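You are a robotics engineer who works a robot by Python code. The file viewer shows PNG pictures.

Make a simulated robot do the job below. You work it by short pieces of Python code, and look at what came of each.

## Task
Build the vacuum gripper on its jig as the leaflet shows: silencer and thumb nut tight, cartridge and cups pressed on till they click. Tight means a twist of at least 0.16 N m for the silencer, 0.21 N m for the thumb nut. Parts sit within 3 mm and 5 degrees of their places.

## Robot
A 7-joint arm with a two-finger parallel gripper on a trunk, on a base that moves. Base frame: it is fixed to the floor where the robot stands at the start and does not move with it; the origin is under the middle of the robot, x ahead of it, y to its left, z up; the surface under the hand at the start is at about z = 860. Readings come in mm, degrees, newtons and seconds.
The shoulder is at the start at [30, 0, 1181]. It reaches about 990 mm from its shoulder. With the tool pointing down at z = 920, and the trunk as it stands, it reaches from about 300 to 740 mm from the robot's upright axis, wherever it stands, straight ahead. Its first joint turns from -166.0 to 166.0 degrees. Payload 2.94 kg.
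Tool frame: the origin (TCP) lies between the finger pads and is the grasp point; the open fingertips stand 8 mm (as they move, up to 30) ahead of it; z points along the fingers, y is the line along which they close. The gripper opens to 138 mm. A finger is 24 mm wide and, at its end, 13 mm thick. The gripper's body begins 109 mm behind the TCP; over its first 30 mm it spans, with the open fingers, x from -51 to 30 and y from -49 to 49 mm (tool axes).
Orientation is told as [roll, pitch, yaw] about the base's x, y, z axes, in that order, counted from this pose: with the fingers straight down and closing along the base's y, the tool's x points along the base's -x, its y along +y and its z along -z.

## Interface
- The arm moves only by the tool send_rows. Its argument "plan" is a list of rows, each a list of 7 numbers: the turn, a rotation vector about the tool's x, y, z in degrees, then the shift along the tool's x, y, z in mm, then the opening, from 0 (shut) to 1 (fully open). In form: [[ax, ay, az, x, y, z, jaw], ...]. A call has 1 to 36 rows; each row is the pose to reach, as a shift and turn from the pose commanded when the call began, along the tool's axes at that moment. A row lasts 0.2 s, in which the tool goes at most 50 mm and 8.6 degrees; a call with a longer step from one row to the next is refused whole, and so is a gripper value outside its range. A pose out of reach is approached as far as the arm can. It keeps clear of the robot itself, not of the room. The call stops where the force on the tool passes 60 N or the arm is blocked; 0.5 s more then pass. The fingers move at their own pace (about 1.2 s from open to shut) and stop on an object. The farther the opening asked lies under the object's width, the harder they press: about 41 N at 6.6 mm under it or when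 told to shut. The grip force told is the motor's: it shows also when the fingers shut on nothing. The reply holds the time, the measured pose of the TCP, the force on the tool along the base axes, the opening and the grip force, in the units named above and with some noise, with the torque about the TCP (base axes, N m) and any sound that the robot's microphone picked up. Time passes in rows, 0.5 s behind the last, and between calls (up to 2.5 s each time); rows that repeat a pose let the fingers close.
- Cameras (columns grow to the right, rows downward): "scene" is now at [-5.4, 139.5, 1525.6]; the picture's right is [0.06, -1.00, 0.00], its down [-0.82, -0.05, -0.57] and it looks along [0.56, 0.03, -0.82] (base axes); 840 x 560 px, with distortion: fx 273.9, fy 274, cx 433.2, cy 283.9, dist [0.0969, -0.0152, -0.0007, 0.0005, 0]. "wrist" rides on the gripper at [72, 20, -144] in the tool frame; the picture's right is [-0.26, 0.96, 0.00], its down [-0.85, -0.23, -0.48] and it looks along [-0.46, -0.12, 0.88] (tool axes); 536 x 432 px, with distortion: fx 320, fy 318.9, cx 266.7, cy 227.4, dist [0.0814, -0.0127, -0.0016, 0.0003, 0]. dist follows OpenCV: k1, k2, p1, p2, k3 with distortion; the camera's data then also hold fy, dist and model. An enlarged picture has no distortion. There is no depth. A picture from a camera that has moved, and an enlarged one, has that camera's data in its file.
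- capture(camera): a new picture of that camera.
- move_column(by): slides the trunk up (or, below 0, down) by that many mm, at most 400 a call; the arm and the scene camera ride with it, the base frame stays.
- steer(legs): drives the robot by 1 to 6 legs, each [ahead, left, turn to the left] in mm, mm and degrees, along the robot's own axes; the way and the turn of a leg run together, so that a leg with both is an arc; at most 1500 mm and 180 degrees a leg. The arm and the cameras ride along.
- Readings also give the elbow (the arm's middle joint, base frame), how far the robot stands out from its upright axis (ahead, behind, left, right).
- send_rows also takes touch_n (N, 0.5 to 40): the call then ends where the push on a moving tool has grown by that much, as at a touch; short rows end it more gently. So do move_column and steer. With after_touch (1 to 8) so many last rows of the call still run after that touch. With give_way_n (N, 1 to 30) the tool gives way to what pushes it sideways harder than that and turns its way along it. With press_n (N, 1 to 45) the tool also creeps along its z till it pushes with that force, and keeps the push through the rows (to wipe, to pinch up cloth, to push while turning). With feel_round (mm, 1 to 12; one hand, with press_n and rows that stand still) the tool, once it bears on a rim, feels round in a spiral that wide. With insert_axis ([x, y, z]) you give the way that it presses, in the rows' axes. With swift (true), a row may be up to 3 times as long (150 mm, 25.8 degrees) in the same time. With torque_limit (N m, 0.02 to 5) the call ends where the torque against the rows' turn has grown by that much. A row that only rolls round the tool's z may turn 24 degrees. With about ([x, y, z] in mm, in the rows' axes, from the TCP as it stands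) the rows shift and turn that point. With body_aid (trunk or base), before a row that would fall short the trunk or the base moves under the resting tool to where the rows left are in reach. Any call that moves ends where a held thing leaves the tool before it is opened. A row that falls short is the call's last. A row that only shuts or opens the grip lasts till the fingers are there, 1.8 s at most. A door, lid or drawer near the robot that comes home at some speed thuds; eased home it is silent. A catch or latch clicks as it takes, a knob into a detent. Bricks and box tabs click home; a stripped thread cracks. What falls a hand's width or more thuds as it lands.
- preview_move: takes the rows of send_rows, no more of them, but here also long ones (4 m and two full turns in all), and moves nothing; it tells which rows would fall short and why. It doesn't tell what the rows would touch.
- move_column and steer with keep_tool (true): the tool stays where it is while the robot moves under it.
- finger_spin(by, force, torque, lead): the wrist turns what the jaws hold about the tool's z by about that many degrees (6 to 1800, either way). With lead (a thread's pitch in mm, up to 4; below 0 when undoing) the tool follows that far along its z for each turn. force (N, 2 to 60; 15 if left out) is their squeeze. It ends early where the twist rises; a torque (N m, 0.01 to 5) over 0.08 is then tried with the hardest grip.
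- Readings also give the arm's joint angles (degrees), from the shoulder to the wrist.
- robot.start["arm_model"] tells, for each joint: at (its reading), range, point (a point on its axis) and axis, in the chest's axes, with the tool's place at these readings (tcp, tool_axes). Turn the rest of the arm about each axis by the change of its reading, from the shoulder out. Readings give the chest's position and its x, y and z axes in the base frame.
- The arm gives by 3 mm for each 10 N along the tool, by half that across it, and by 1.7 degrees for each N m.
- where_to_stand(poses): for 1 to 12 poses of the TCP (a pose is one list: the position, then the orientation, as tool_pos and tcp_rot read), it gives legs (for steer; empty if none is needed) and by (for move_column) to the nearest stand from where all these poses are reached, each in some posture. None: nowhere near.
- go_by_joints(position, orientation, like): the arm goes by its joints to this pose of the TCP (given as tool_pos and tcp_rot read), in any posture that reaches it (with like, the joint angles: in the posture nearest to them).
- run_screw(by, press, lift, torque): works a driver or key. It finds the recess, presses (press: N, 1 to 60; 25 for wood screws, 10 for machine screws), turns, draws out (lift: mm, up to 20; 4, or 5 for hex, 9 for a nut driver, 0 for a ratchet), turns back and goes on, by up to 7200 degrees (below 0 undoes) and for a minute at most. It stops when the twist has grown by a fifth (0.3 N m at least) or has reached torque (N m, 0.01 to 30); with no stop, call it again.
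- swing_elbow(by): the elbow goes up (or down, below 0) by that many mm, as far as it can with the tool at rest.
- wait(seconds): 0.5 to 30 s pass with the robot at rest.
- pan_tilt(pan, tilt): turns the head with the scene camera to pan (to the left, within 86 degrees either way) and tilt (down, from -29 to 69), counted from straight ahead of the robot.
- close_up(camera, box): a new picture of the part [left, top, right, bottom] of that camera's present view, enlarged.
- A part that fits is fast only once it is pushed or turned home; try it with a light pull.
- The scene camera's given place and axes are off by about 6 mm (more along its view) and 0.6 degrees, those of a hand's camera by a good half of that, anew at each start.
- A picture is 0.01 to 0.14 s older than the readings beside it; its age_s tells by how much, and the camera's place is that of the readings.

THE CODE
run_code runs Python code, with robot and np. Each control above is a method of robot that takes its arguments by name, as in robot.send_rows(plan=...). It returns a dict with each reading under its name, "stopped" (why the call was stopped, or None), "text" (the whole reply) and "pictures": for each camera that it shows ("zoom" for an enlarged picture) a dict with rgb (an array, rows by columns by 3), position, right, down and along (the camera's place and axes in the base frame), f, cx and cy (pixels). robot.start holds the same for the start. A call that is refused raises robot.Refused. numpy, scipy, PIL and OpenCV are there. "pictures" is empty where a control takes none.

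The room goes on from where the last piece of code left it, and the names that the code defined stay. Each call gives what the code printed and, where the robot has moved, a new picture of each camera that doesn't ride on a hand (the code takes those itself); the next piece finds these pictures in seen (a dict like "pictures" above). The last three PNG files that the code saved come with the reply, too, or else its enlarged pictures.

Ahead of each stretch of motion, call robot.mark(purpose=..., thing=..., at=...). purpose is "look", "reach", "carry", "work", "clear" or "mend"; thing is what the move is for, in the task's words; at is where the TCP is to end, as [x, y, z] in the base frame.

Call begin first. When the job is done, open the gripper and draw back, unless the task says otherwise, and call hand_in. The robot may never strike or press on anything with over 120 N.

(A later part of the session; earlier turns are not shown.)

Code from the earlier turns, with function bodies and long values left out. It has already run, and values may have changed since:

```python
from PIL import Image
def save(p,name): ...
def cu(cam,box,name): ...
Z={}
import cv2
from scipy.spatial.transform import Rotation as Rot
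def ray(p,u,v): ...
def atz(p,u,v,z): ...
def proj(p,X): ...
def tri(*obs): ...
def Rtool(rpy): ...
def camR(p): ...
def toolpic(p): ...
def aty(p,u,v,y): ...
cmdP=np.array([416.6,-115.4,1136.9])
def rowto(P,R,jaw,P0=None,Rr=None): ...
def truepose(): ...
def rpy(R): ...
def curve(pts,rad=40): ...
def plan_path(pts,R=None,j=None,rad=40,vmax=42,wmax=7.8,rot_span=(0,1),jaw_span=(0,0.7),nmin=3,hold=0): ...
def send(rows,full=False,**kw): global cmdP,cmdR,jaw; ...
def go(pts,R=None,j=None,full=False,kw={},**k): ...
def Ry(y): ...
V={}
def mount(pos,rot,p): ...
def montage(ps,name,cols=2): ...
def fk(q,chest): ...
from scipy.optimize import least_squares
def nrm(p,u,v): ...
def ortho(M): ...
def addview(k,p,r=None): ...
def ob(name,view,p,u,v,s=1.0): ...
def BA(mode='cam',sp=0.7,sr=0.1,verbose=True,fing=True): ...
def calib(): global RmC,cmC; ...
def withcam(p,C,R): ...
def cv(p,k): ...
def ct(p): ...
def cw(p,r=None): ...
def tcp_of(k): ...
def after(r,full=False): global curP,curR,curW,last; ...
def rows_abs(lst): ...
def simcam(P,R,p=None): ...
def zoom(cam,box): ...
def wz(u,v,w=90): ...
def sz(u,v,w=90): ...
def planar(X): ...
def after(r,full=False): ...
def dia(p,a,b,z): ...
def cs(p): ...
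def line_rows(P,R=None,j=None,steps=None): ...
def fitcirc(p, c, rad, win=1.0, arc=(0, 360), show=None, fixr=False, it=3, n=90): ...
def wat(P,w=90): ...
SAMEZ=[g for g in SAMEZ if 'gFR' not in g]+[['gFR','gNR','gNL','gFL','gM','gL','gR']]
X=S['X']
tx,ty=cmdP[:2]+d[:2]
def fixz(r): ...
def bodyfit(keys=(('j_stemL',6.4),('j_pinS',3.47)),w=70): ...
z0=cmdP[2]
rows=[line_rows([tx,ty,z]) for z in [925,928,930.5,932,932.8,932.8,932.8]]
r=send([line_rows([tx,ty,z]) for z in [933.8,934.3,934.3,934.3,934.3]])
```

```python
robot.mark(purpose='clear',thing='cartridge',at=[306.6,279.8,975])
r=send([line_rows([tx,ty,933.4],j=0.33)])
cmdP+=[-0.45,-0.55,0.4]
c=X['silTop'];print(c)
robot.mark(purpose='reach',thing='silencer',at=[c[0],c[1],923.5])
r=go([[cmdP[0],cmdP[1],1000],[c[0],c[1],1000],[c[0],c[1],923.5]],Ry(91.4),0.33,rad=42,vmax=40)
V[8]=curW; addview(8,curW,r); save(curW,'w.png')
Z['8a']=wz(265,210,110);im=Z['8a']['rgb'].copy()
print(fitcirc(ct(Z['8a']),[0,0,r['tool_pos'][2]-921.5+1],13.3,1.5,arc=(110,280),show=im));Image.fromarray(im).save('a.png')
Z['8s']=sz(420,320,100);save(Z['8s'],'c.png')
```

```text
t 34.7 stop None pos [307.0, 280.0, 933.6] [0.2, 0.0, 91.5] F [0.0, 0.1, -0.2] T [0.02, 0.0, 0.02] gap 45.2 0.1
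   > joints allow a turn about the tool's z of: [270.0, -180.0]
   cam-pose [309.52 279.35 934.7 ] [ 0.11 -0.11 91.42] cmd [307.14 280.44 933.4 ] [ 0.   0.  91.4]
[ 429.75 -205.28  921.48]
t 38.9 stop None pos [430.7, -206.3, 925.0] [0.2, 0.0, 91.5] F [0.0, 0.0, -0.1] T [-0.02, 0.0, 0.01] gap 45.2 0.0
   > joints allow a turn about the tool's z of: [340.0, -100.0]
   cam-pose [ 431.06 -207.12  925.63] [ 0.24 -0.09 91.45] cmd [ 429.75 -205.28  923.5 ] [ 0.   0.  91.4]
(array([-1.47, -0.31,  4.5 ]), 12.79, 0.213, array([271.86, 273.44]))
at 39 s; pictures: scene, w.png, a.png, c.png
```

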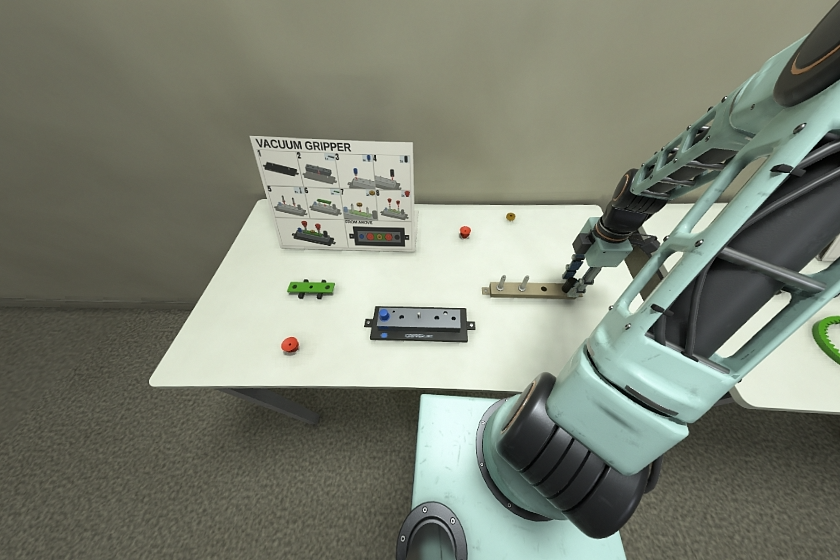

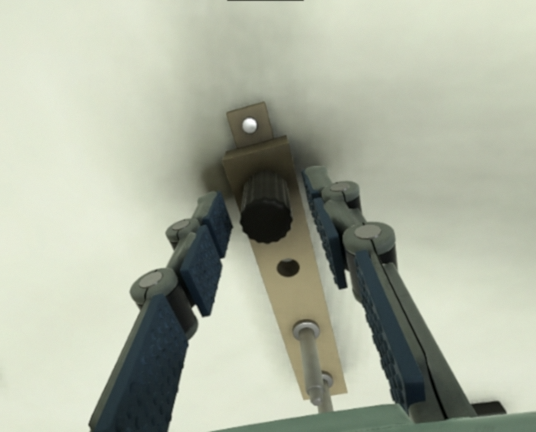

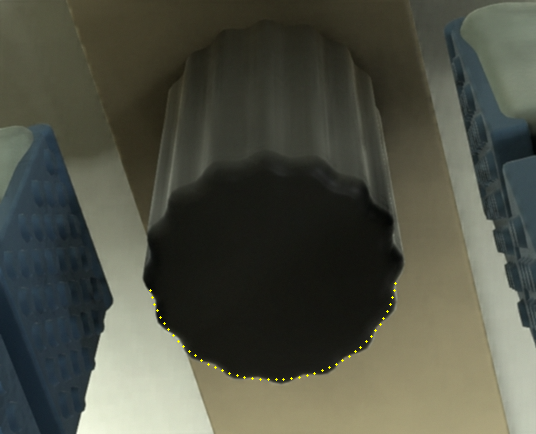

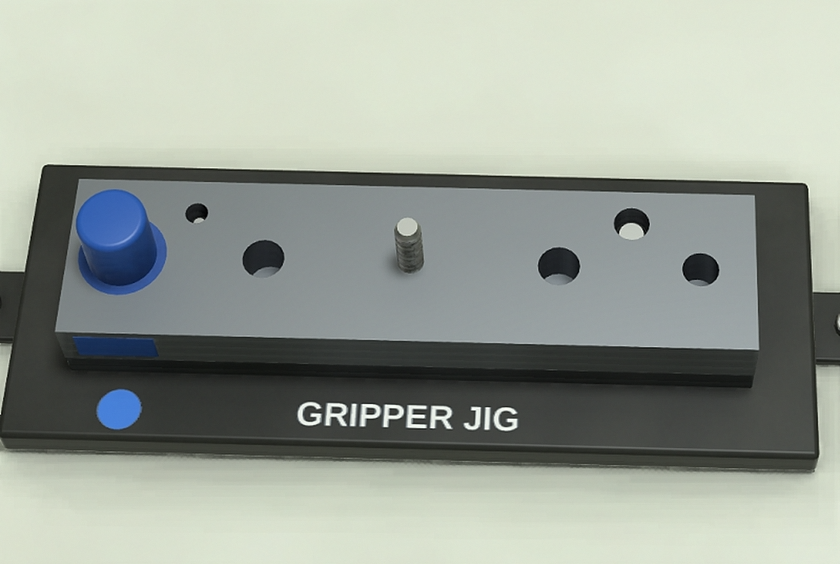

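```python
Z['8b']=wz(255,132,90);Z['8c']=wz(322,385,75)
montage([Z['8b'],Z['8c']],'a.png')
def gam(p,g=0.55): return (255*(p['rgb']/255.)**g).astype(np.uint8)
Image.fromarray(cv2.resize(gam(Z['8a']),None,fx=2,fy=2)).save('b.png')
```

```text
at 39 s; pictures: a.png, b.png
```

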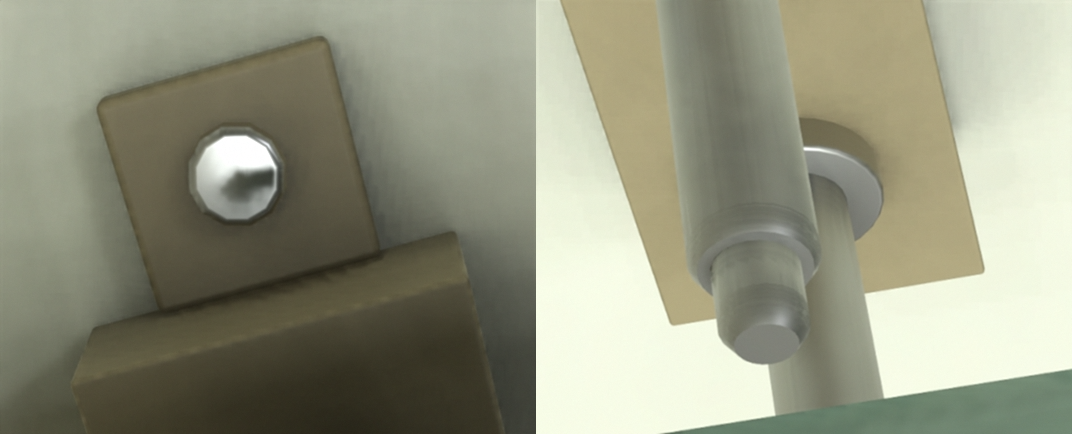

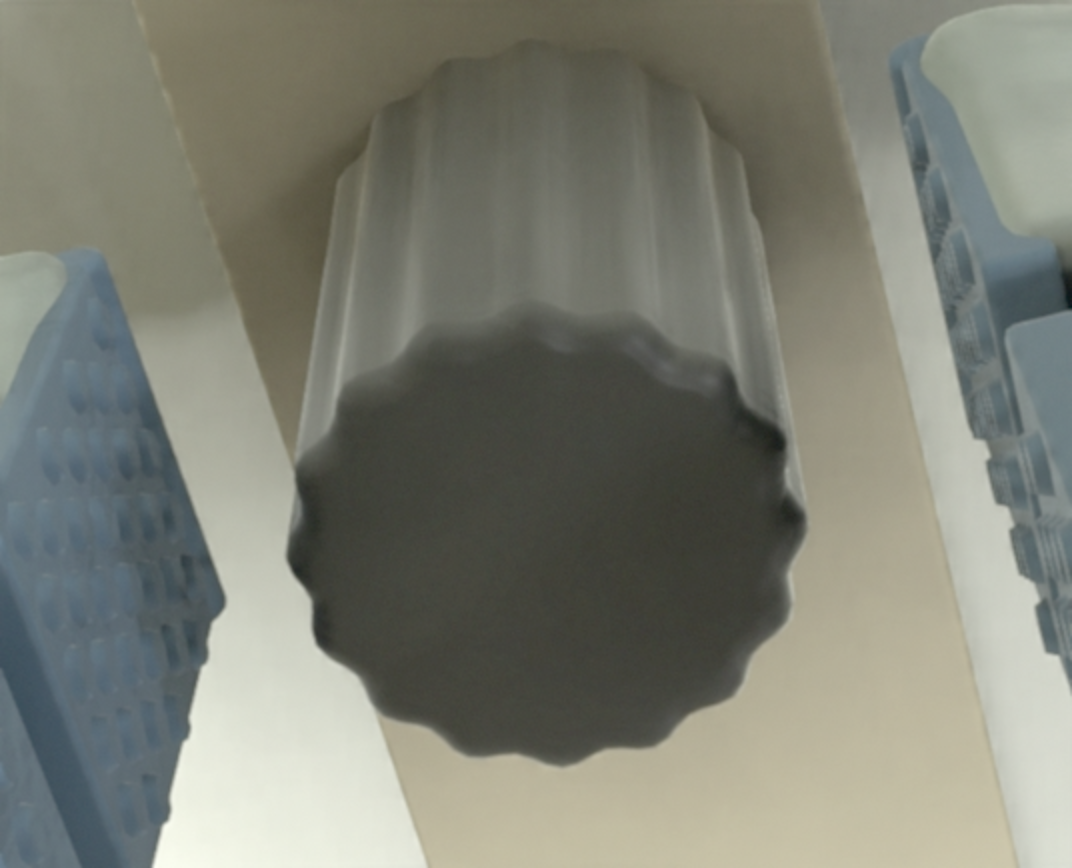

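```python
ob('boltR',8,Z['8b'],236,177,2);ob('rackFR',8,Z['8b'],75,386,2.5);ob('rackNR',8,Z['8b'],467,282,2.5)
ob('stem2top',8,Z['8c'],767-536,344,2);ob('rackFL',8,Z['8c'],671-536,325,2);ob('rackNL',8,Z['8c'],984-536,272,2)
S=BA('read');calib();X=S['X'];P8,R8=tcp_of(8);print(P8,rpy(R8))
t=ct(Z['8a']);zt=P8[2]-X['silTop'][2]+1.0
pts=[atz(t,u/2,v/2,zt) for u,v in[(535,299),(562,768),(286,556),(807,518)]];print(pts,np.mean(pts[:2],0),np.mean(pts[2:],0),np.linalg.norm(pts[0]-pts[1]),np.linalg.norm(pts[2]-pts[3]))
zb=P8[2]-X['rackNR'][2];print(zb,atz(t,533/2,40/2,zb)-pts[0])
print(R8.T@(X['silTop']-P8))
for k in('stem1top','stem2top','col1','col2','silTop','cartTop','rackNR','rackFR','rackNL','rackFL'):print(k,X[k])
```

```text
read cost 26.762399604057315 scene [-0.55 -0.27  0.21  6.18 -0.43 -5.76] wrist [ 0.11 -0.14 -0.37 -1.56 -0.7   5.5 ] sd [0.09 0.08 0.09 0.59 0.33 1.17]
  view 0 [ 0.01  0.02 -0.04  0.24  0.25  0.52]
  view 1 [-0.06 -0.    0.    0.37 -0.38 -0.27]
  view 2 [-0.    0.    0.01  0.05 -0.07  0.18]
  view 3 [ 0.05 -0.06 -0.    0.1  -0.18 -0.2 ]
  view 4 [-0.  0.  0.  0.  0.  0.]
  view 5 [-0.01 -0.    0.02  0.63 -0.06 -0.1 ]
  view 6 [ 0.02  0.02  0.02 -0.43  0.41  0.31]
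  view 7 [ 0.02 -0.    0.01 -0.31 -0.02 -0.18]
  view 8 [ 0.02  0.03  0.01 -0.61  0.16 -0.54]
  bad []
  fing [ 11.83 -69.1    6.11] [11.99 69.1   6.44]
  fing [-11.92 -69.1    5.96] [-12.31  69.1    6.75]
  fing [ 12.12 -39.    24.01] [12.73 39.   23.26]
  fing [-11.48 -39.    23.91] [-11.4   39.    23.86]
[ 430.09 -206.14  924.46] [ 0.22 -0.02 91.51]
[array([12.24,  2.89,  3.98]), array([-14.3 ,  -2.71,   3.98]), array([  1.69, -13.19,   3.98]), array([-3.01, 13.21,  3.98])] [-1.03  0.09  3.98] [-0.66  0.01  3.98] 27.122080045992487 26.818095158251147
44.85332111135358 [-0.21 -0.43 40.87]
[-0.85  0.12  2.98]
stem1top [425.04 -25.12 938.93]
stem2top [426.68 -85.26 938.94]
col1 [424.98 -25.03 883.61]
col2 [426.25 -85.1  883.61]
silTop [ 429.93 -205.29  921.47]
cartTop [ 428.08 -144.85  903.68]
rackNR [ 411.   -230.08  879.6 ]
rackFR [ 450.43 -229.04  879.6 ]
rackNL [404.58  -0.78 879.58]
rackFL [444.2    0.06 879.61]
at 39 s; pictures: none, as the robot has not moved
```

```python
p=cmdP+[-0.1,0.85,0]
r=send([line_rows(p,j=0.27),line_rows(p,j=0.0),line_rows(p,j=0.0)])
hs=X['j_sil'];print(hs)
robot.mark(purpose='carry',thing='silencer',at=[hs[0],hs[1],953])
r=go([cmdP+[0,0,90],[hs[0],hs[1]+0.3,1008],[hs[0],hs[1]+0.3,972]],Ry(91.4),0.0,rad=42,vmax=38)
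V[9]=curW; addview(9,curW,r); save(curW,'w.png')
Z['9a']=wz(265,200,130);save(Z['9a'],'a.png')
Z['9s']=sz(455,312,60);save(Z['9s'],'c.png')
```

```text
t 40.2 stop None pos [431.0, -204.2, 926.0] [0.3, 0.0, 91.5] F [-0.4, 0.3, 0.7] T [0.01, 0.0, 0.02] gap 26.9 40.7
   > mean force: [-0.14, -0.54, -0.14]
   > joints allow a turn about the tool's z of: [340.0, -100.0]
   cam-pose [ 430.64 -204.91  924.73] [ 0.24 -0.09 91.47] cmd [ 429.65 -204.43  923.5 ] [ 0.   0.  91.4]
[311.49 103.76 900.03]
t 43.6 stop None pos [311.7, 103.9, 971.8] [0.1, -0.1, 91.5] F [0.4, 0.3, 0.0] T [-0.02, -0.01, -0.01] gap 26.9 41.1
   > joints allow a turn about the tool's z of: [250.0, -160.0]
   cam-pose [312.78 104.22 973.17] [-0.01 -0.05 91.46] cmd [311.49 104.06 972.  ] [ 0.   0.  91.4]
at 44 s; pictures: scene, w.png, a.png, c.png
```

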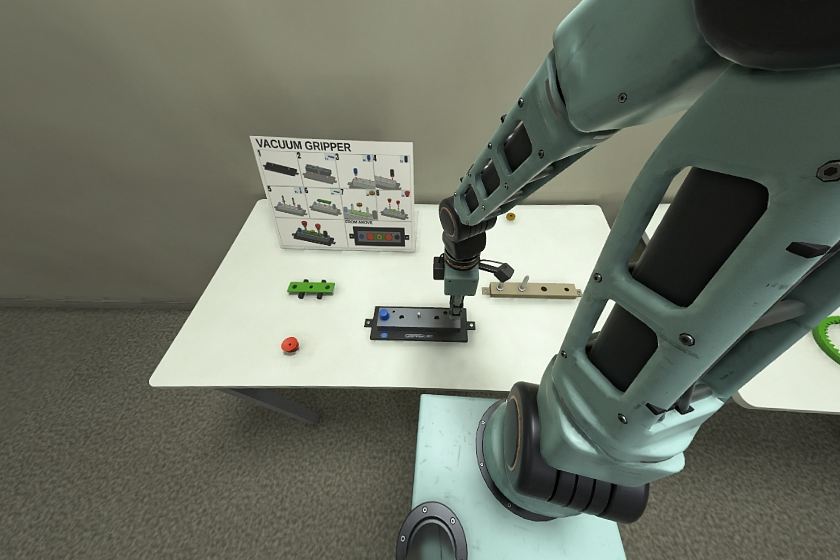

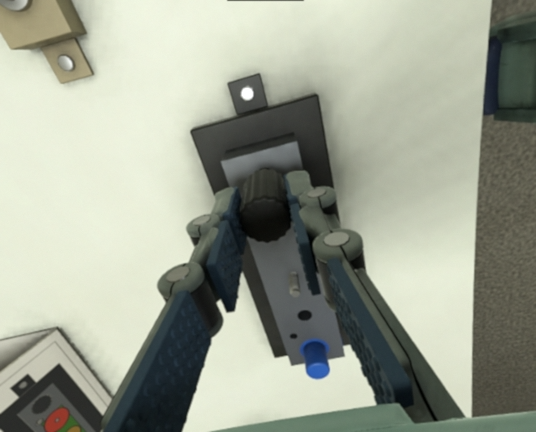

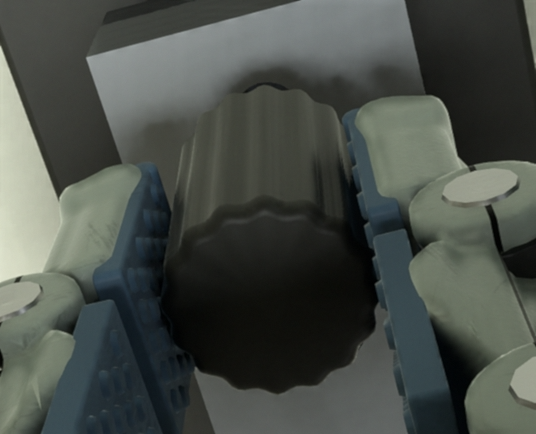

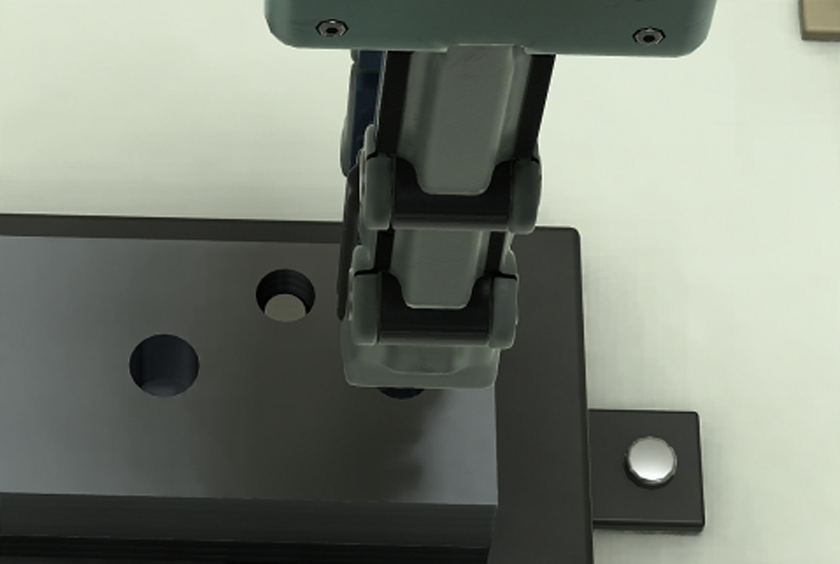

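```python
Z['9b']=wz(262,150,100);Z['9c']=wz(255,105,140);Z['9d']=wz(300,312,80);Z['9e']=wz(265,205,100)
Z['9e']['rgb']=gam(Z['9e'])
montage([Z[k] for k in('9b','9c','9d','9e')],'a.png')
for k,rad in(('j_stemL',6.4),('j_pinS',3.47)):
    f=fitcirc(cw(Z['9d']),X[k],rad,1.8);print(f,f[0]-X[k]);ob(k,9,Z['9d'],*f[3],2)
```

```text
(array([308.69, 237.61, 900.03]), 6.31, 0.026, array([298.49, 240.06])) [0.9  0.89 0.  ]
(array([323.05, 260.12, 900.03]), 3.42, 0.028, array([223.45, 378.25])) [0.87 0.91 0.  ]
at 44 s; pictures: a.png
```

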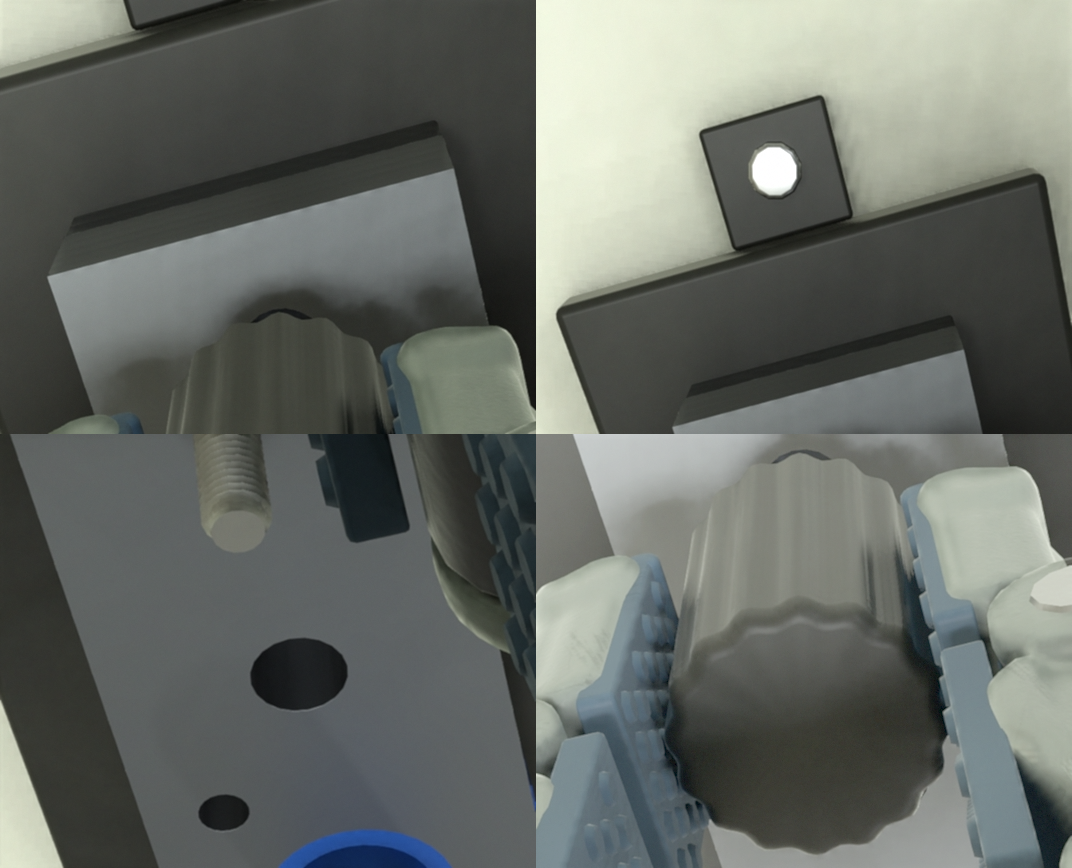

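```python
ob('j_nearR',9,Z['9b'],454,167.5,1.5);ob('j_farR',9,Z['9b'],48.5,276.5,1.5);ob('j_farR','S6',Z['6s'],754.5,195.5)
SAMEZ=[g+['j_farR'] if 'j_sil' in g and 'j_farR' not in g else g for g in SAMEZ]
ob('jigBoltR',9,Z['9c'],774.5-536,171,1.5);ob('jigNR',9,Z['9c'],1043-536,179,3);ob('jigFR',9,Z['9c'],558-536,316,3)
ob('j_stud',9,Z['9d'],237.5,531.5-434,2)
S=BA('read');calib();X=S['X'];P9,R9=tcp_of(9);print(P9,rpy(R9))
t=ct(Z['9e']);zt=3.6
pts=[atz(t,u-536,v-434,zt) for u,v in[(803,597),(816,853),(666,734),(949,720)]];print(pts,np.mean(pts[:2],0),np.mean(pts[2:],0),np.linalg.norm(pts[0]-pts[1]),np.linalg.norm(pts[2]-pts[3]))
print(atz(t,799-536,451-434,zt+40.9)-pts[0])
a=X['j_stemL']-X['j_stemR'];a/=np.linalg.norm(a)
h2=(X['j_nearR']+X['j_farR'])/2+a*16.75
print(X['j_sil'],h2,R9.T@(X['j_sil']-P9),R9.T@(h2-P9))
```

```text
read cost 28.348460203986797 scene [-0.55 -0.27  0.22  6.15 -0.61 -5.82] wrist [ 0.1  -0.14 -0.37 -1.57 -0.74  5.54] sd [0.09 0.08 0.09 0.58 0.32 1.17]
  view 0 [ 0.01  0.02 -0.04  0.27  0.27  0.59]
  view 1 [-0.05 -0.01 -0.    0.39 -0.34 -0.22]
  view 2 [-0.    0.    0.01  0.05 -0.02  0.19]
  view 3 [ 0.06 -0.06 -0.02  0.17 -0.1  -0.12]
  view 4 [ 0.  0.  0. -0.  0.  0.]
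  view 5 [-0.01 -0.    0.    0.8   0.02 -0.17]
  view 6 [ 0.02  0.02  0.02 -0.42  0.46  0.37]
  view 7 [ 0.03 -0.    0.03 -0.06  0.11 -0.16]
  view 8 [ 0.02  0.02  0.01 -0.6   0.21 -0.49]
  view 9 [-0.02  0.01  0.03 -0.54 -0.52 -0.25]
  bad []
  fing [ 11.83 -69.1    6.17] [11.97 69.1   6.48]
  fing [-11.92 -69.1    6.02] [-12.33  69.1    6.79]
  fing [ 12.11 -39.    24.06] [12.72 39.   23.28]
  fing [-11.49 -39.    23.96] [-11.41  39.    23.89]
[311.16 103.38 971.55] [ 0.11 -0.08 91.53]
[array([13.03,  3.06,  3.6 ]), array([-13.05,  -2.61,   3.6 ]), array([  3.01, -12.8 ,   3.6 ]), array([-2.29, 12.95,  3.6 ])] [-0.01  0.23  3.6 ] [0.36 0.08 3.6 ] 26.691039227445415 26.288134808255553
[ 0.32 -0.61 40.9 ]
[311.68 103.85 899.79] [311.83 103.7  899.79] [-0.36 -0.66 71.75] [-0.21 -0.81 71.75]
at 44 s; pictures: none, as the robot has not moved
```

```python
tx,ty=cmdP[0]+0.6,cmdP[1]+0.7
rows=[line_rows([tx,ty,z]) for z in [968,964,961,959]+list(np.arange(957.5,942,-1.25))]
r=send(rows,touch_n=5);fixz(r)
V[10]=curW; addview(10,curW,r);save(curW,'w.png')
Z['10b']=wat((X['j_nearR']+X['j_farR'])/2,110);Z['10d']=wat(X['j_stemL']+[0,-5,0],100)
montage([Z['10b'],Z['10d']],'a.png')
Z['10s']=sz(455,315,60);save(Z['10s'],'c.png')
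```

```text
t 47.1 stop stopped in row 15: the force on the tool changed by as much as was asked; the commanded pose now lies on the row's line, as far along as the tool got pos [313.4, 105.0, 948.1] [0.1, -0.1, 91.5] F [-0.2, -0.6, -0.1] T [0.05, -0.01, -0.02] gap 26.9 40.8
   > joints allow a turn about the tool's z of: [310.0, -160.0]
   > stopped in row 15: the force on the tool changed by as much as was asked; the commanded pose now lies on the row's line, as far along as the tool got
   cam-pose [313.06 105.11 949.74] [ 0.03 -0.04 91.56] cmd [312.09 104.76 942.5 ] [ 0.   0.  91.4]
at 47 s; pictures: scene, w.png, a.png, c.png
```

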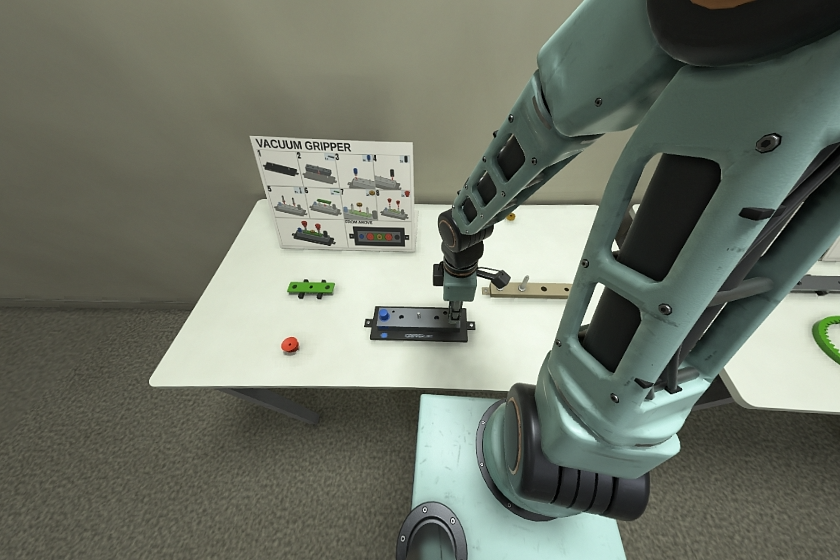

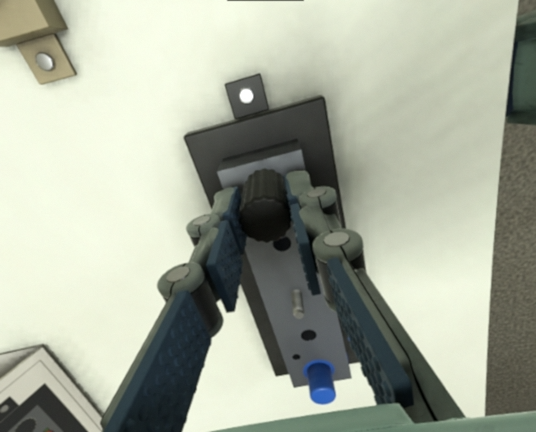

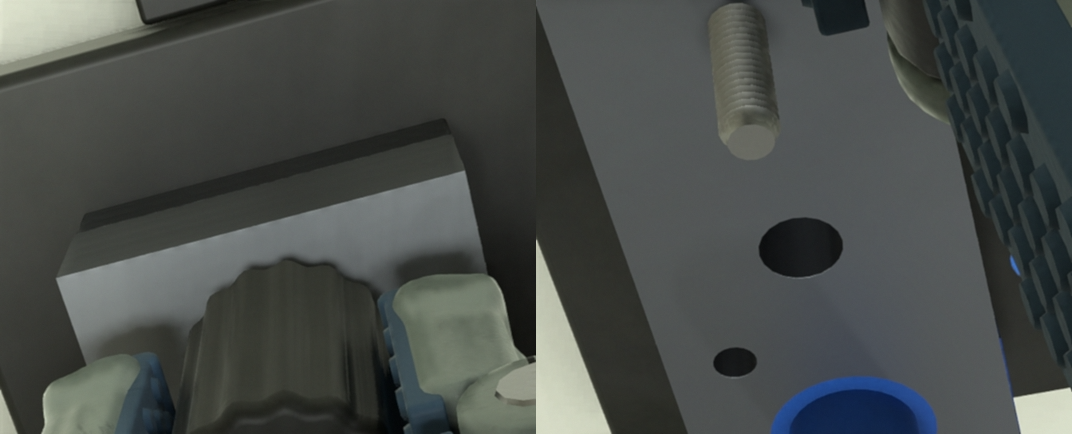

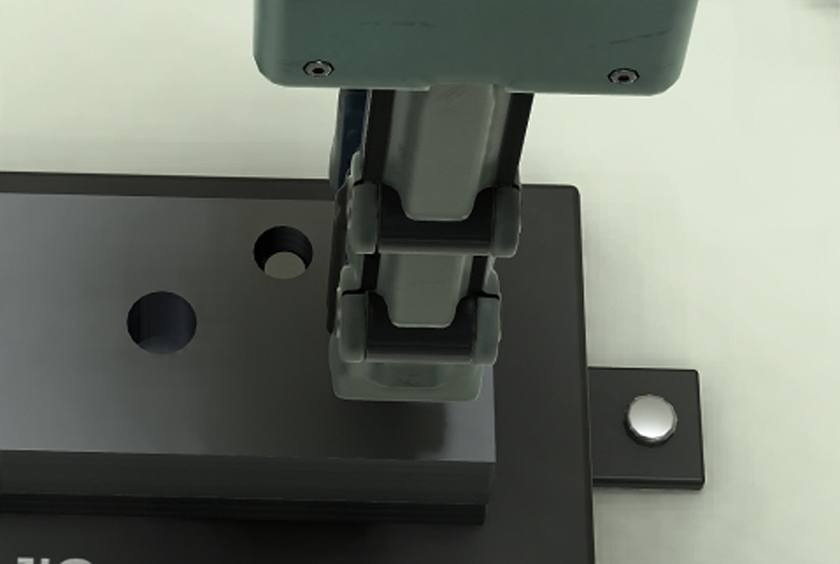

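```python
def pnp(obs,r=None):
    r=last if r is None else r
    P0=np.array(r['tool_pos'],float);RT0=ortho(Rtool(r['tcp_rot'])+curR)
    def f(x):
        RT=Rot.from_rotvec(x[:3],degrees=True).as_matrix()@RT0;C=P0+x[3:]+RT@cmC;Rc=RT@RmC;out=[x[:3]/0.1,x[3:]/1.0]
        for Q,p,u,v in obs:
            y=Rc.T@(Q-C);out.append((y/np.linalg.norm(y)-nrm(p,u,v))*p['f']/1.5)
        return np.concatenate(out)
    s=least_squares(f,np.zeros(6));RT=Rot.from_rotvec(s.x[:3],degrees=True).as_matrix()@RT0
    print('pnp',P0+s.x[3:],rpy(RT),'cost',round(s.cost,2));return P0+s.x[3:],RT
def holeobs(k,rad,z=None,**kw):
    z=wat(X[k],70) if z is None else z
    f=fitcirc(cw(z),X[k],rad,2.0,**kw);print('   ',k,f[0]-X[k],f[1],f[2]);return (X[k],z,*f[3])
obs=[(X['j_nearR'],Z['10b'],464.5,170.5),(X['j_farR'],Z['10b'],57,278),(X['j_stud'],Z['10d'],751-536,142),holeobs('j_stemL',6.4,Z['10d']),holeobs('j_pinS',3.45,Z['10d'])]
P,R=pnp(obs);print(R.T@((X['j_sil']+h2)/2-P))
```

```text
j_stemL [1.57 0.7  0.  ] 6.27 0.032
    j_pinS [1.52 0.63 0.  ] 3.38 0.031
pnp [311.84 103.98 948.47] [ 0.08 -0.08 91.52] cost 1.98
[ 0.27  0.02 48.67]
at 47 s; pictures: none, as the robot has not moved
```

```python
robot.mark(purpose='work',thing='silencer',at=[311.8,103.8,944.4])
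rows=[[0,0,float(a),0,0,0,0.0] for a in [0,8,24]+list(range(44,245,20))+[256,260]]
print(robot.preview_move(plan=rows)['text'])
Pb=curP.copy()
r=send(rows,press_n=5,torque_limit=0.15,full=True)
print(curP-Pb)
save(curW,'w.png');save(sz(455,315,60),'c.png')
```

```text
every row is in reach
clock: 50.7
tool_pos: [312.7, 104.0, 948.5]
tcp_rot: [0.1, -0.1, -168.6]
force: [-1.8, -2.3, 4.3]
ft_torque: [0.01, -0.04, 0.03]
finger_gap: 26.9
grasp_force: 41.6
joint angles: [-51.2, 16.6, -33.1, 140.5, 19.9, 27.0, 169.9]
elbow: [126.0, 89.6, 1518.7]
joints allow a turn about the tool's z of: [50.0, -360.0]
trunk travel left (down, up): [-401.0, 53.0]
robot x, y, heading: [0.4, -1.2, -0.0]
stands out: [411.0, 283.0, 283.0, 283.0]
chest position: [-0.1, -0.1, 1180.6]
chest axes: [[1.0, 0.0, 0.0004], [0.0, 1.0, 0.0003], [-0.0004, -0.0003, 1.0]]
head pan, tilt: [3.4, 55.6]
   cam-pose [313.25 104.59 948.8 ] [   0.11   -0.11 -168.62] cmd [312.09 104.76 948.1 ] [   0.     0.  -168.6]
[ 0.2  -0.52 -0.94]
at 51 s; pictures: scene, w.png, c.png
```

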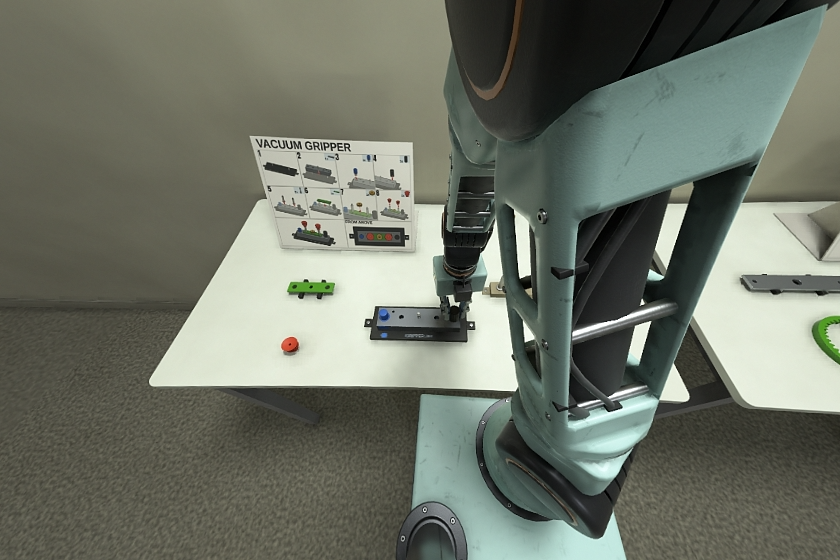

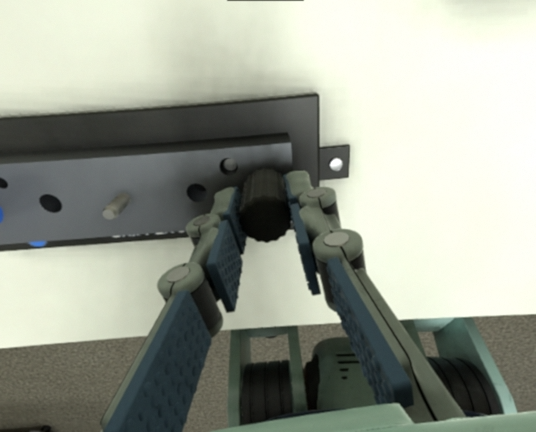

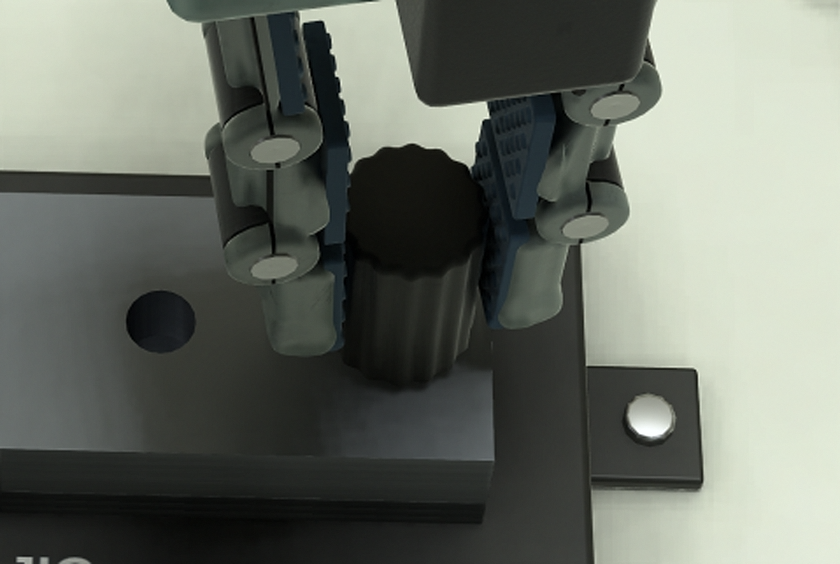

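```python
V[11]=curW;addview(11,curW,last)
obs=[holeobs('j_stemL',6.35),holeobs('j_stemR',6.35),holeobs('j_pinB',5.5)]
P,R=pnp(obs);print(R.T@((X['j_sil']+h2)/2-P))
Z['11a']=wz(310,135,110);Z['11b']=wz(265,205,100);Z['11b']['rgb']=gam(Z['11b']);Z['11c']=wz(115,207,70)
montage([Z['11a'],Z['11b'],Z['11c']],'a.png')
```

```text
j_stemL [0.62 0.94 0.  ] 6.37 0.029
    j_stemR [0.56 0.54 0.  ] 6.38 0.027
    j_pinB [0.61 0.39 0.  ] 5.48 0.039
pnp [311.87 103.68 947.79] [   0.12   -0.11 -168.57] cost 0.86
[-0.   -0.21 48.  ]
at 51 s; pictures: a.png
```

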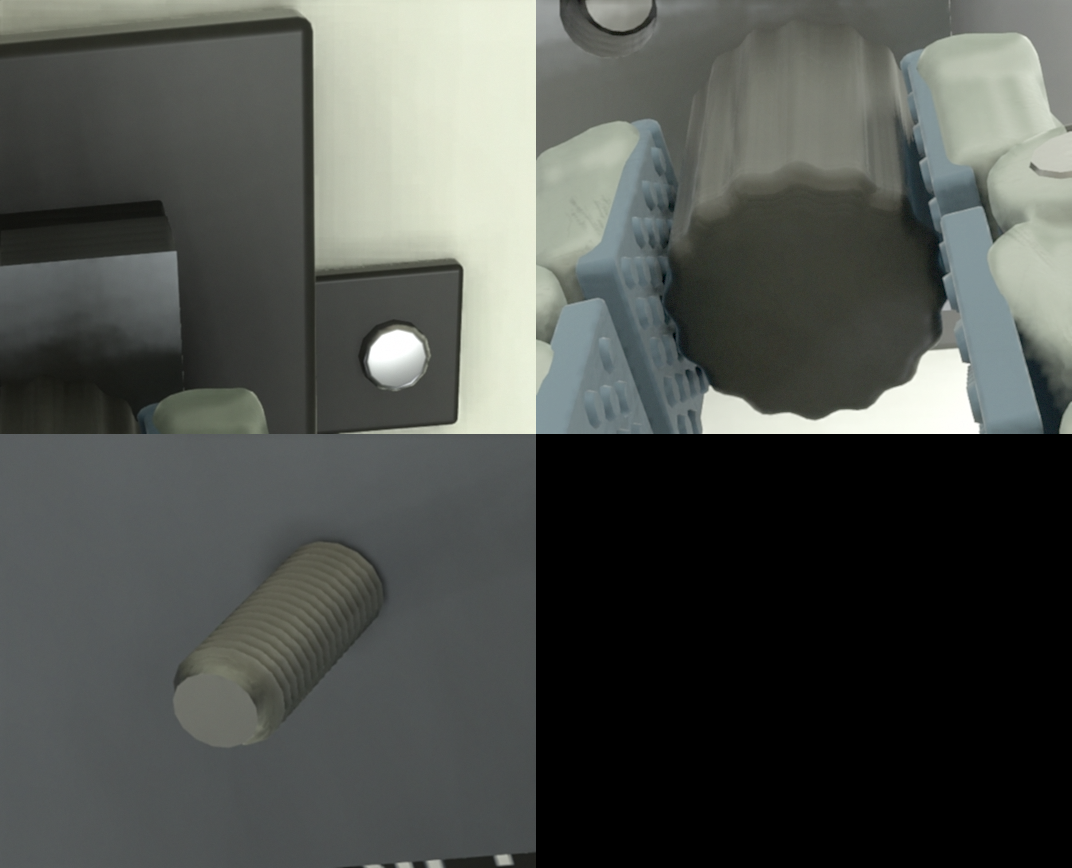

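```python
for k,o in zip(('j_stemL','j_stemR','j_pinB'),obs): ob(k,11,*o[1:],3)
ob('j_farR',11,Z['11a'],177,251.5,2);ob('jigBoltR',11,Z['11a'],396,358,2);ob('jigFR',11,Z['11a'],312,26,3);ob('j_stud',11,Z['11c'],216,709.5-434,3)
r=robot.finger_spin(by=1620,force=15,torque=0.24,lead=1.0);after(r,True)
save(curW,'w.png');save(sz(455,315,60),'c.png')
```

```text
clock: 88.7
tool_pos: [311.9, 104.1, 943.6]
tcp_rot: [-0.7, -0.8, -18.8]
force: [-0.4, 0.2, -0.2]
mean force: [0.26, 0.07, 0.43]
ft_torque: [0.0, 0.05, 0.04]
finger_gap: 40.5
grasp_force: 0.0
joint angles: [-37.7, 15.2, -17.7, 141.0, 8.7, 24.5, 31.5]
elbow: [135.4, 66.3, 1517.4]
trunk travel left (down, up): [-401.0, 53.0]
robot x, y, heading: [0.4, -1.2, -0.0]
stands out: [364.0, 283.0, 283.0, 283.0]
chest position: [0.3, 0.2, 1180.6]
chest axes: [[1.0, 0.0, 0.0], [0.0, 1.0, 0.0], [0.0, 0.0, 1.0]]
head pan, tilt: [3.4, 55.6]
fingers rolled: 803.0
strokes: 7
stopped: the twist at the wrist rose to the torque asked for
   cam-pose [310.98 104.71 944.64] [ -0.65  -0.79 -18.78] cmd [312.09 104.76 948.1 ] [   0.     0.  -168.6]
at 89 s; pictures: scene, w.png, c.png
```

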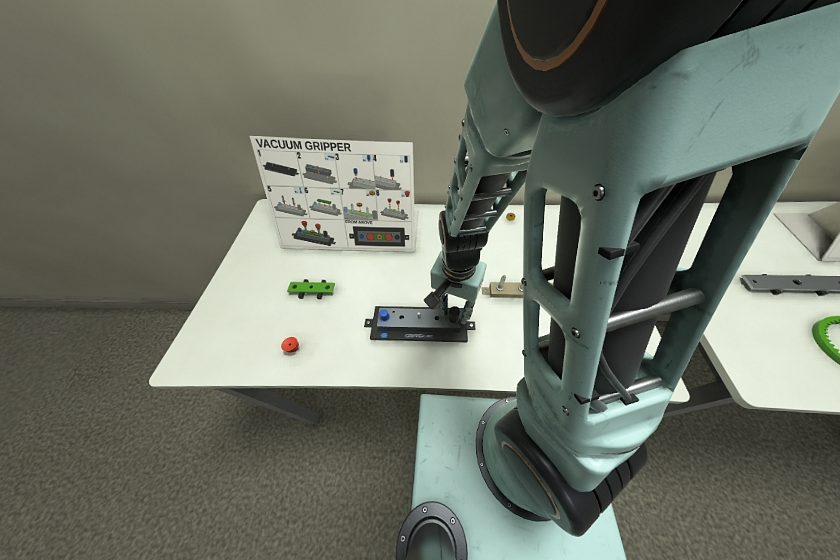

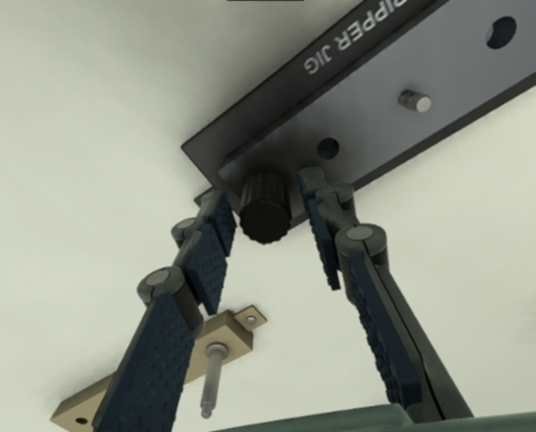

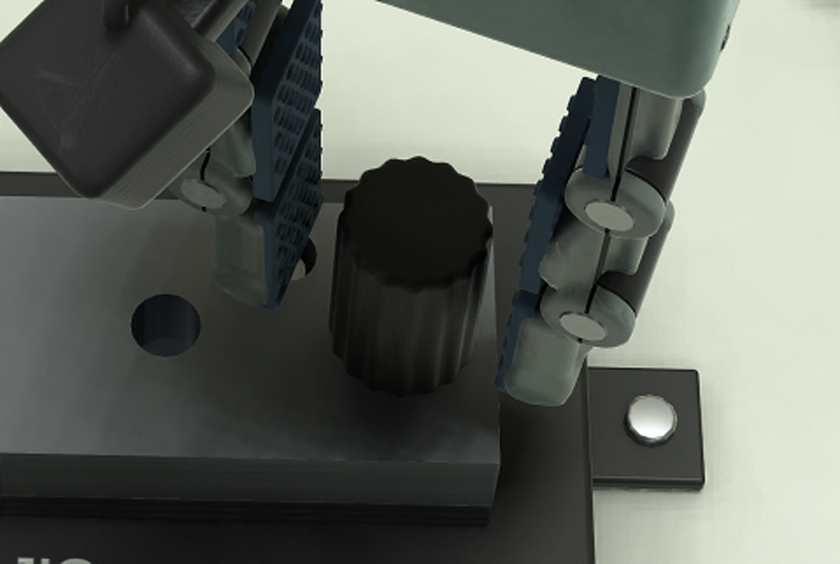

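```python
V[12]=curW;addview(12,curW,last)
Z['12s']=sz(455,315,60);addview('S12',Z['12s'])
Z['12a']=wz(265,205,100);Z['12a']['rgb']=gam(Z['12a'],0.45);Z['12b']=wz(205,160,70);Z['12b']['rgb']=gam(Z['12b']);Z['12c']=wz(215,375,120);Z['12d']=wz(245,325,70)
montage([Z[k] for k in('12a','12b','12c','12d')],'a.png')
Image.fromarray(gam(Z['12s'],0.6)).save('b.png')
Z['12e']=wz(415,100,70);save(Z['12e'],'c.png')
obs=[holeobs('j_stemL',6.35),holeobs('j_stemR',6.35)]
```

```text
j_stemL [ 0.   -0.62  0.  ] 6.35 0.029
    j_stemR [ 0.43 -0.28  0.  ] 6.36 0.03
at 89 s; pictures: a.png, b.png, c.png
```

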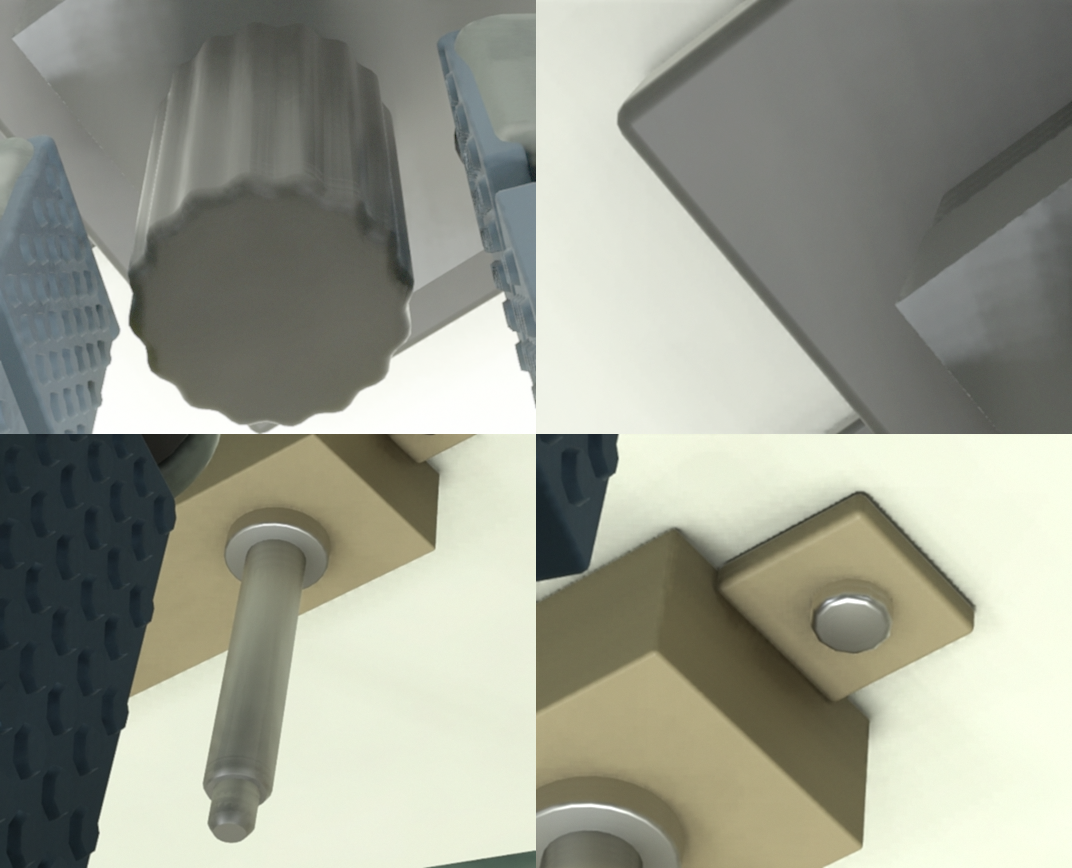

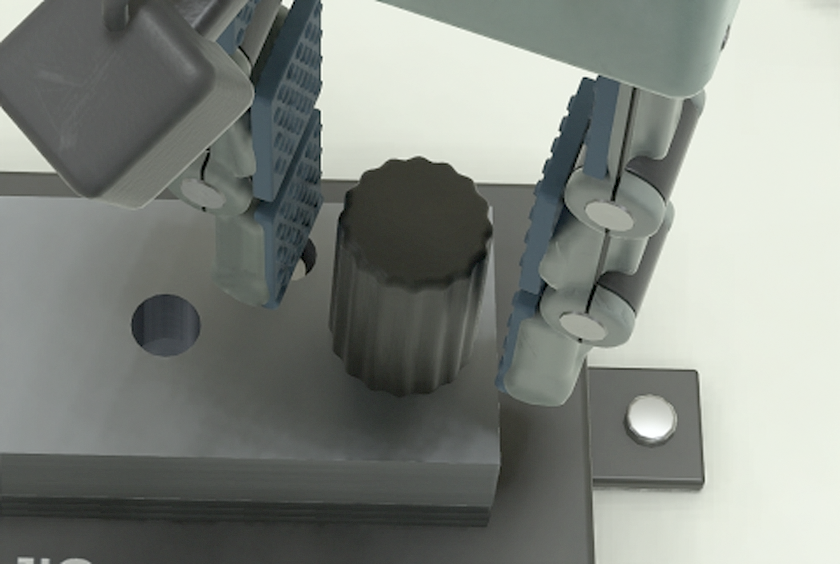

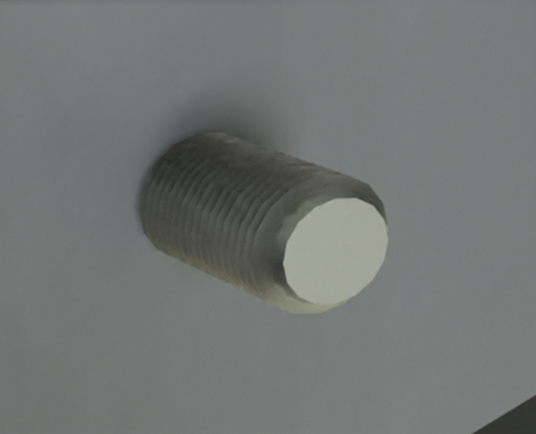

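```python
ob('k_stemL',12,*obs[0][1:],2);ob('k_stemR',12,*obs[1][1:],2);ob('k_stemR','S12',Z['12s'],166,325,1.5)
ob('k_nearR',12,Z['12b'],895-536,304,3);ob('k_nearR','S12',Z['12s'],500,464,2)
ob('jigNR',12,Z['12b'],617-536,123,4);ob('jigBoltR','S12',Z['12s'],652,417,2)
ob('stem1top',12,Z['12c'],230,832-434,1.5);ob('rackFL',12,Z['12d'],863-536,848-434,3);ob('rackNL',12,Z['12d'],656-536,652-434,3);ob('boltL',12,Z['12d'],851-536,625-434,3)
SAMEZ=[g+['k_stemL','k_stemR','k_nearR'] if 'j_sil' in g and 'k_stemL' not in g else g for g in SAMEZ]
S=BA('read');calib();X=S['X']
a=X['k_stemL']-X['k_stemR'];print(X['k_stemL'],X['k_stemR'],np.linalg.norm(a),np.degrees(np.arctan2(a[1],a[0])));a/=np.linalg.norm(a)
axis=X['k_stemR']-43*a;print('axis',axis)
w=cv(Z['12a'],12);s=cv(Z['12s'],'S12')
for z in(939.7,940.7,941.7,942.7):
    pw=[atz(w,u,v,z) for u,v in[(247,178),(292,425),(129,291),(412,320)]]
    ps=[atz(s,u,v,z) for u,v in[(418,157),(413,289),(336,221),(495,224)]]
    print(z,np.mean(pw[:2],0),np.mean(pw[2:],0),np.linalg.norm(pw[0]-pw[1]).round(2),np.linalg.norm(pw[2]-pw[3]).round(2),np.mean(ps[:2],0),np.mean(ps[2:],0))
for k in('stem1top','stem2top','col1','col2','nut','cupRh'):print(k,X[k])
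print(tcp_of(12)[0],rpy(tcp_of(12)[1]))
```

```text
read cost 32.67614636921532 scene [-0.56 -0.26  0.23  5.92 -0.89 -5.61] wrist [ 0.09 -0.15 -0.37 -1.64 -0.79  5.74] sd [0.08 0.07 0.08 0.39 0.29 1.16]
  view 0 [ 0.    0.02 -0.05  0.3   0.35  0.67]
  view 1 [-0.05 -0.01 -0.01  0.46 -0.36 -0.06]
  view 2 [-0.    0.    0.    0.02  0.01  0.24]
  view 3 [ 0.04 -0.05 -0.02  0.31 -0.12  0.1 ]
  view 4 [-0.  0. -0.  0. -0. -0.]
  view 5 [-0.01 -0.   -0.    1.03  0.05 -0.12]
  view 6 [ 0.04  0.03  0.02 -0.32  0.46  0.48]
  view 7 [ 0.03 -0.01  0.03  0.19  0.12 -0.12]
  view 8 [ 0.03  0.02  0.01 -0.5   0.25 -0.42]
  view 9 [-0.02  0.01  0.01 -0.34 -0.65 -0.09]
  view 10 [-0.  0.  0. -0.  0.  0.]
  view 11 [ 0.01  0.01  0.04 -0.51 -0.04 -0.87]
  view 12 [ 0.01  0.02 -0.01 -0.48 -0.   -0.17]
  bad [('silTop', 'S', 2.0)]
  fing [ 11.77 -69.1    6.3 ] [11.83 69.1   6.78]
  fing [-11.97 -69.1    6.15] [-12.49  69.1    7.09]
  fing [ 12.05 -39.    24.16] [12.52 39.   23.77]
  fing [-11.52 -39.    24.05] [-11.66  39.    24.39]
[307.6  236.13 899.69] [310.52 146.46 899.69] 89.71504471815362 91.86374442550938
axis [311.92 103.48 899.69]
939.7 [312.32 103.33 939.7 ] [312.28 103.43 939.7 ] 26.42 26.5 [312.54 103.44 939.7 ] [312.5  103.45 939.7 ]
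940.7 [311.88 103.64 940.7 ] [311.84 103.74 940.7 ] 26.23 26.31 [312.   103.49 940.7 ] [311.96 103.5  940.7 ]
941.7 [311.43 103.95 941.7 ] [311.39 104.05 941.7 ] 26.05 26.12 [311.46 103.55 941.7 ] [311.41 103.55 941.7 ]
942.7 [310.99 104.26 942.7 ] [310.95 104.36 942.7 ] 25.86 25.94 [310.91 103.6  942.7 ] [310.87 103.6  942.7 ]
stem1top [425.23 -24.99 938.88]
stem2top [426.86 -85.13 938.91]
col1 [425.14 -24.92 883.69]
col2 [426.4  -84.97 883.69]
nut [726.36 -84.82 874.04]
cupRh [636.48  71.28 885.7 ]
[311.42 104.1  943.43] [ -0.69  -0.78 -18.81]
at 89 s; pictures: none, as the robot has not moved
```

```python
cmdP=np.array([311.6,104.3,943.5]);cmdR=Rtool([-0.79,-0.71,-18.88]);jaw=40.5/138
c=X['stem1top']
robot.mark(purpose='reach',thing='first stem',at=[c[0],c[1],935])
r=go([[311.6,104.3,1000],[c[0],c[1],1000],[c[0],c[1],935]],Ry(91.6),0.25,rad=32,rot_span=(0,0.92),jaw_span=(0.25,0.7),vmax=38)
V[13]=curW; save(curW,'w.png')
Z['13a']=wz(265,200,120);im=Z['13a']['rgb'].copy();t=ct(Z['13a'])
zt=r['tool_pos'][2]
print(fitcirc(t,[0,0,zt-938.9],2.7,1.5,show=im),fitcirc(t,[0,0,zt-883.7+0.3],10,1.5,arc=(-110,140),show=im));Image.fromarray(cv2.resize(im,None,fx=2,fy=2)).save('a.png')
```

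```text
t 92.8 stop None pos [424.7, -23.3, 934.6] [0.1, -0.3, 91.7] F [-0.7, -0.5, 0.3] T [-0.01, 0.0, 0.01] gap 34.6 0.0
   > joints allow a turn about the tool's z of: [330.0, -130.0]
   cam-pose [426.99 -24.22 935.28] [-0.09 -0.36 91.74] cmd [425.23 -24.99 935.  ] [ 0.   0.  91.6]
(array([ 0.55,  0.17, -4.3 ]), 2.78, 0.023, array([270.91, 334.6 ])) (array([ 0.42, -0.02, 51.2 ]), 10.35, 0.071, array([271.14, 147.5 ]))
at 93 s; pictures: scene, w.png, a.png
```

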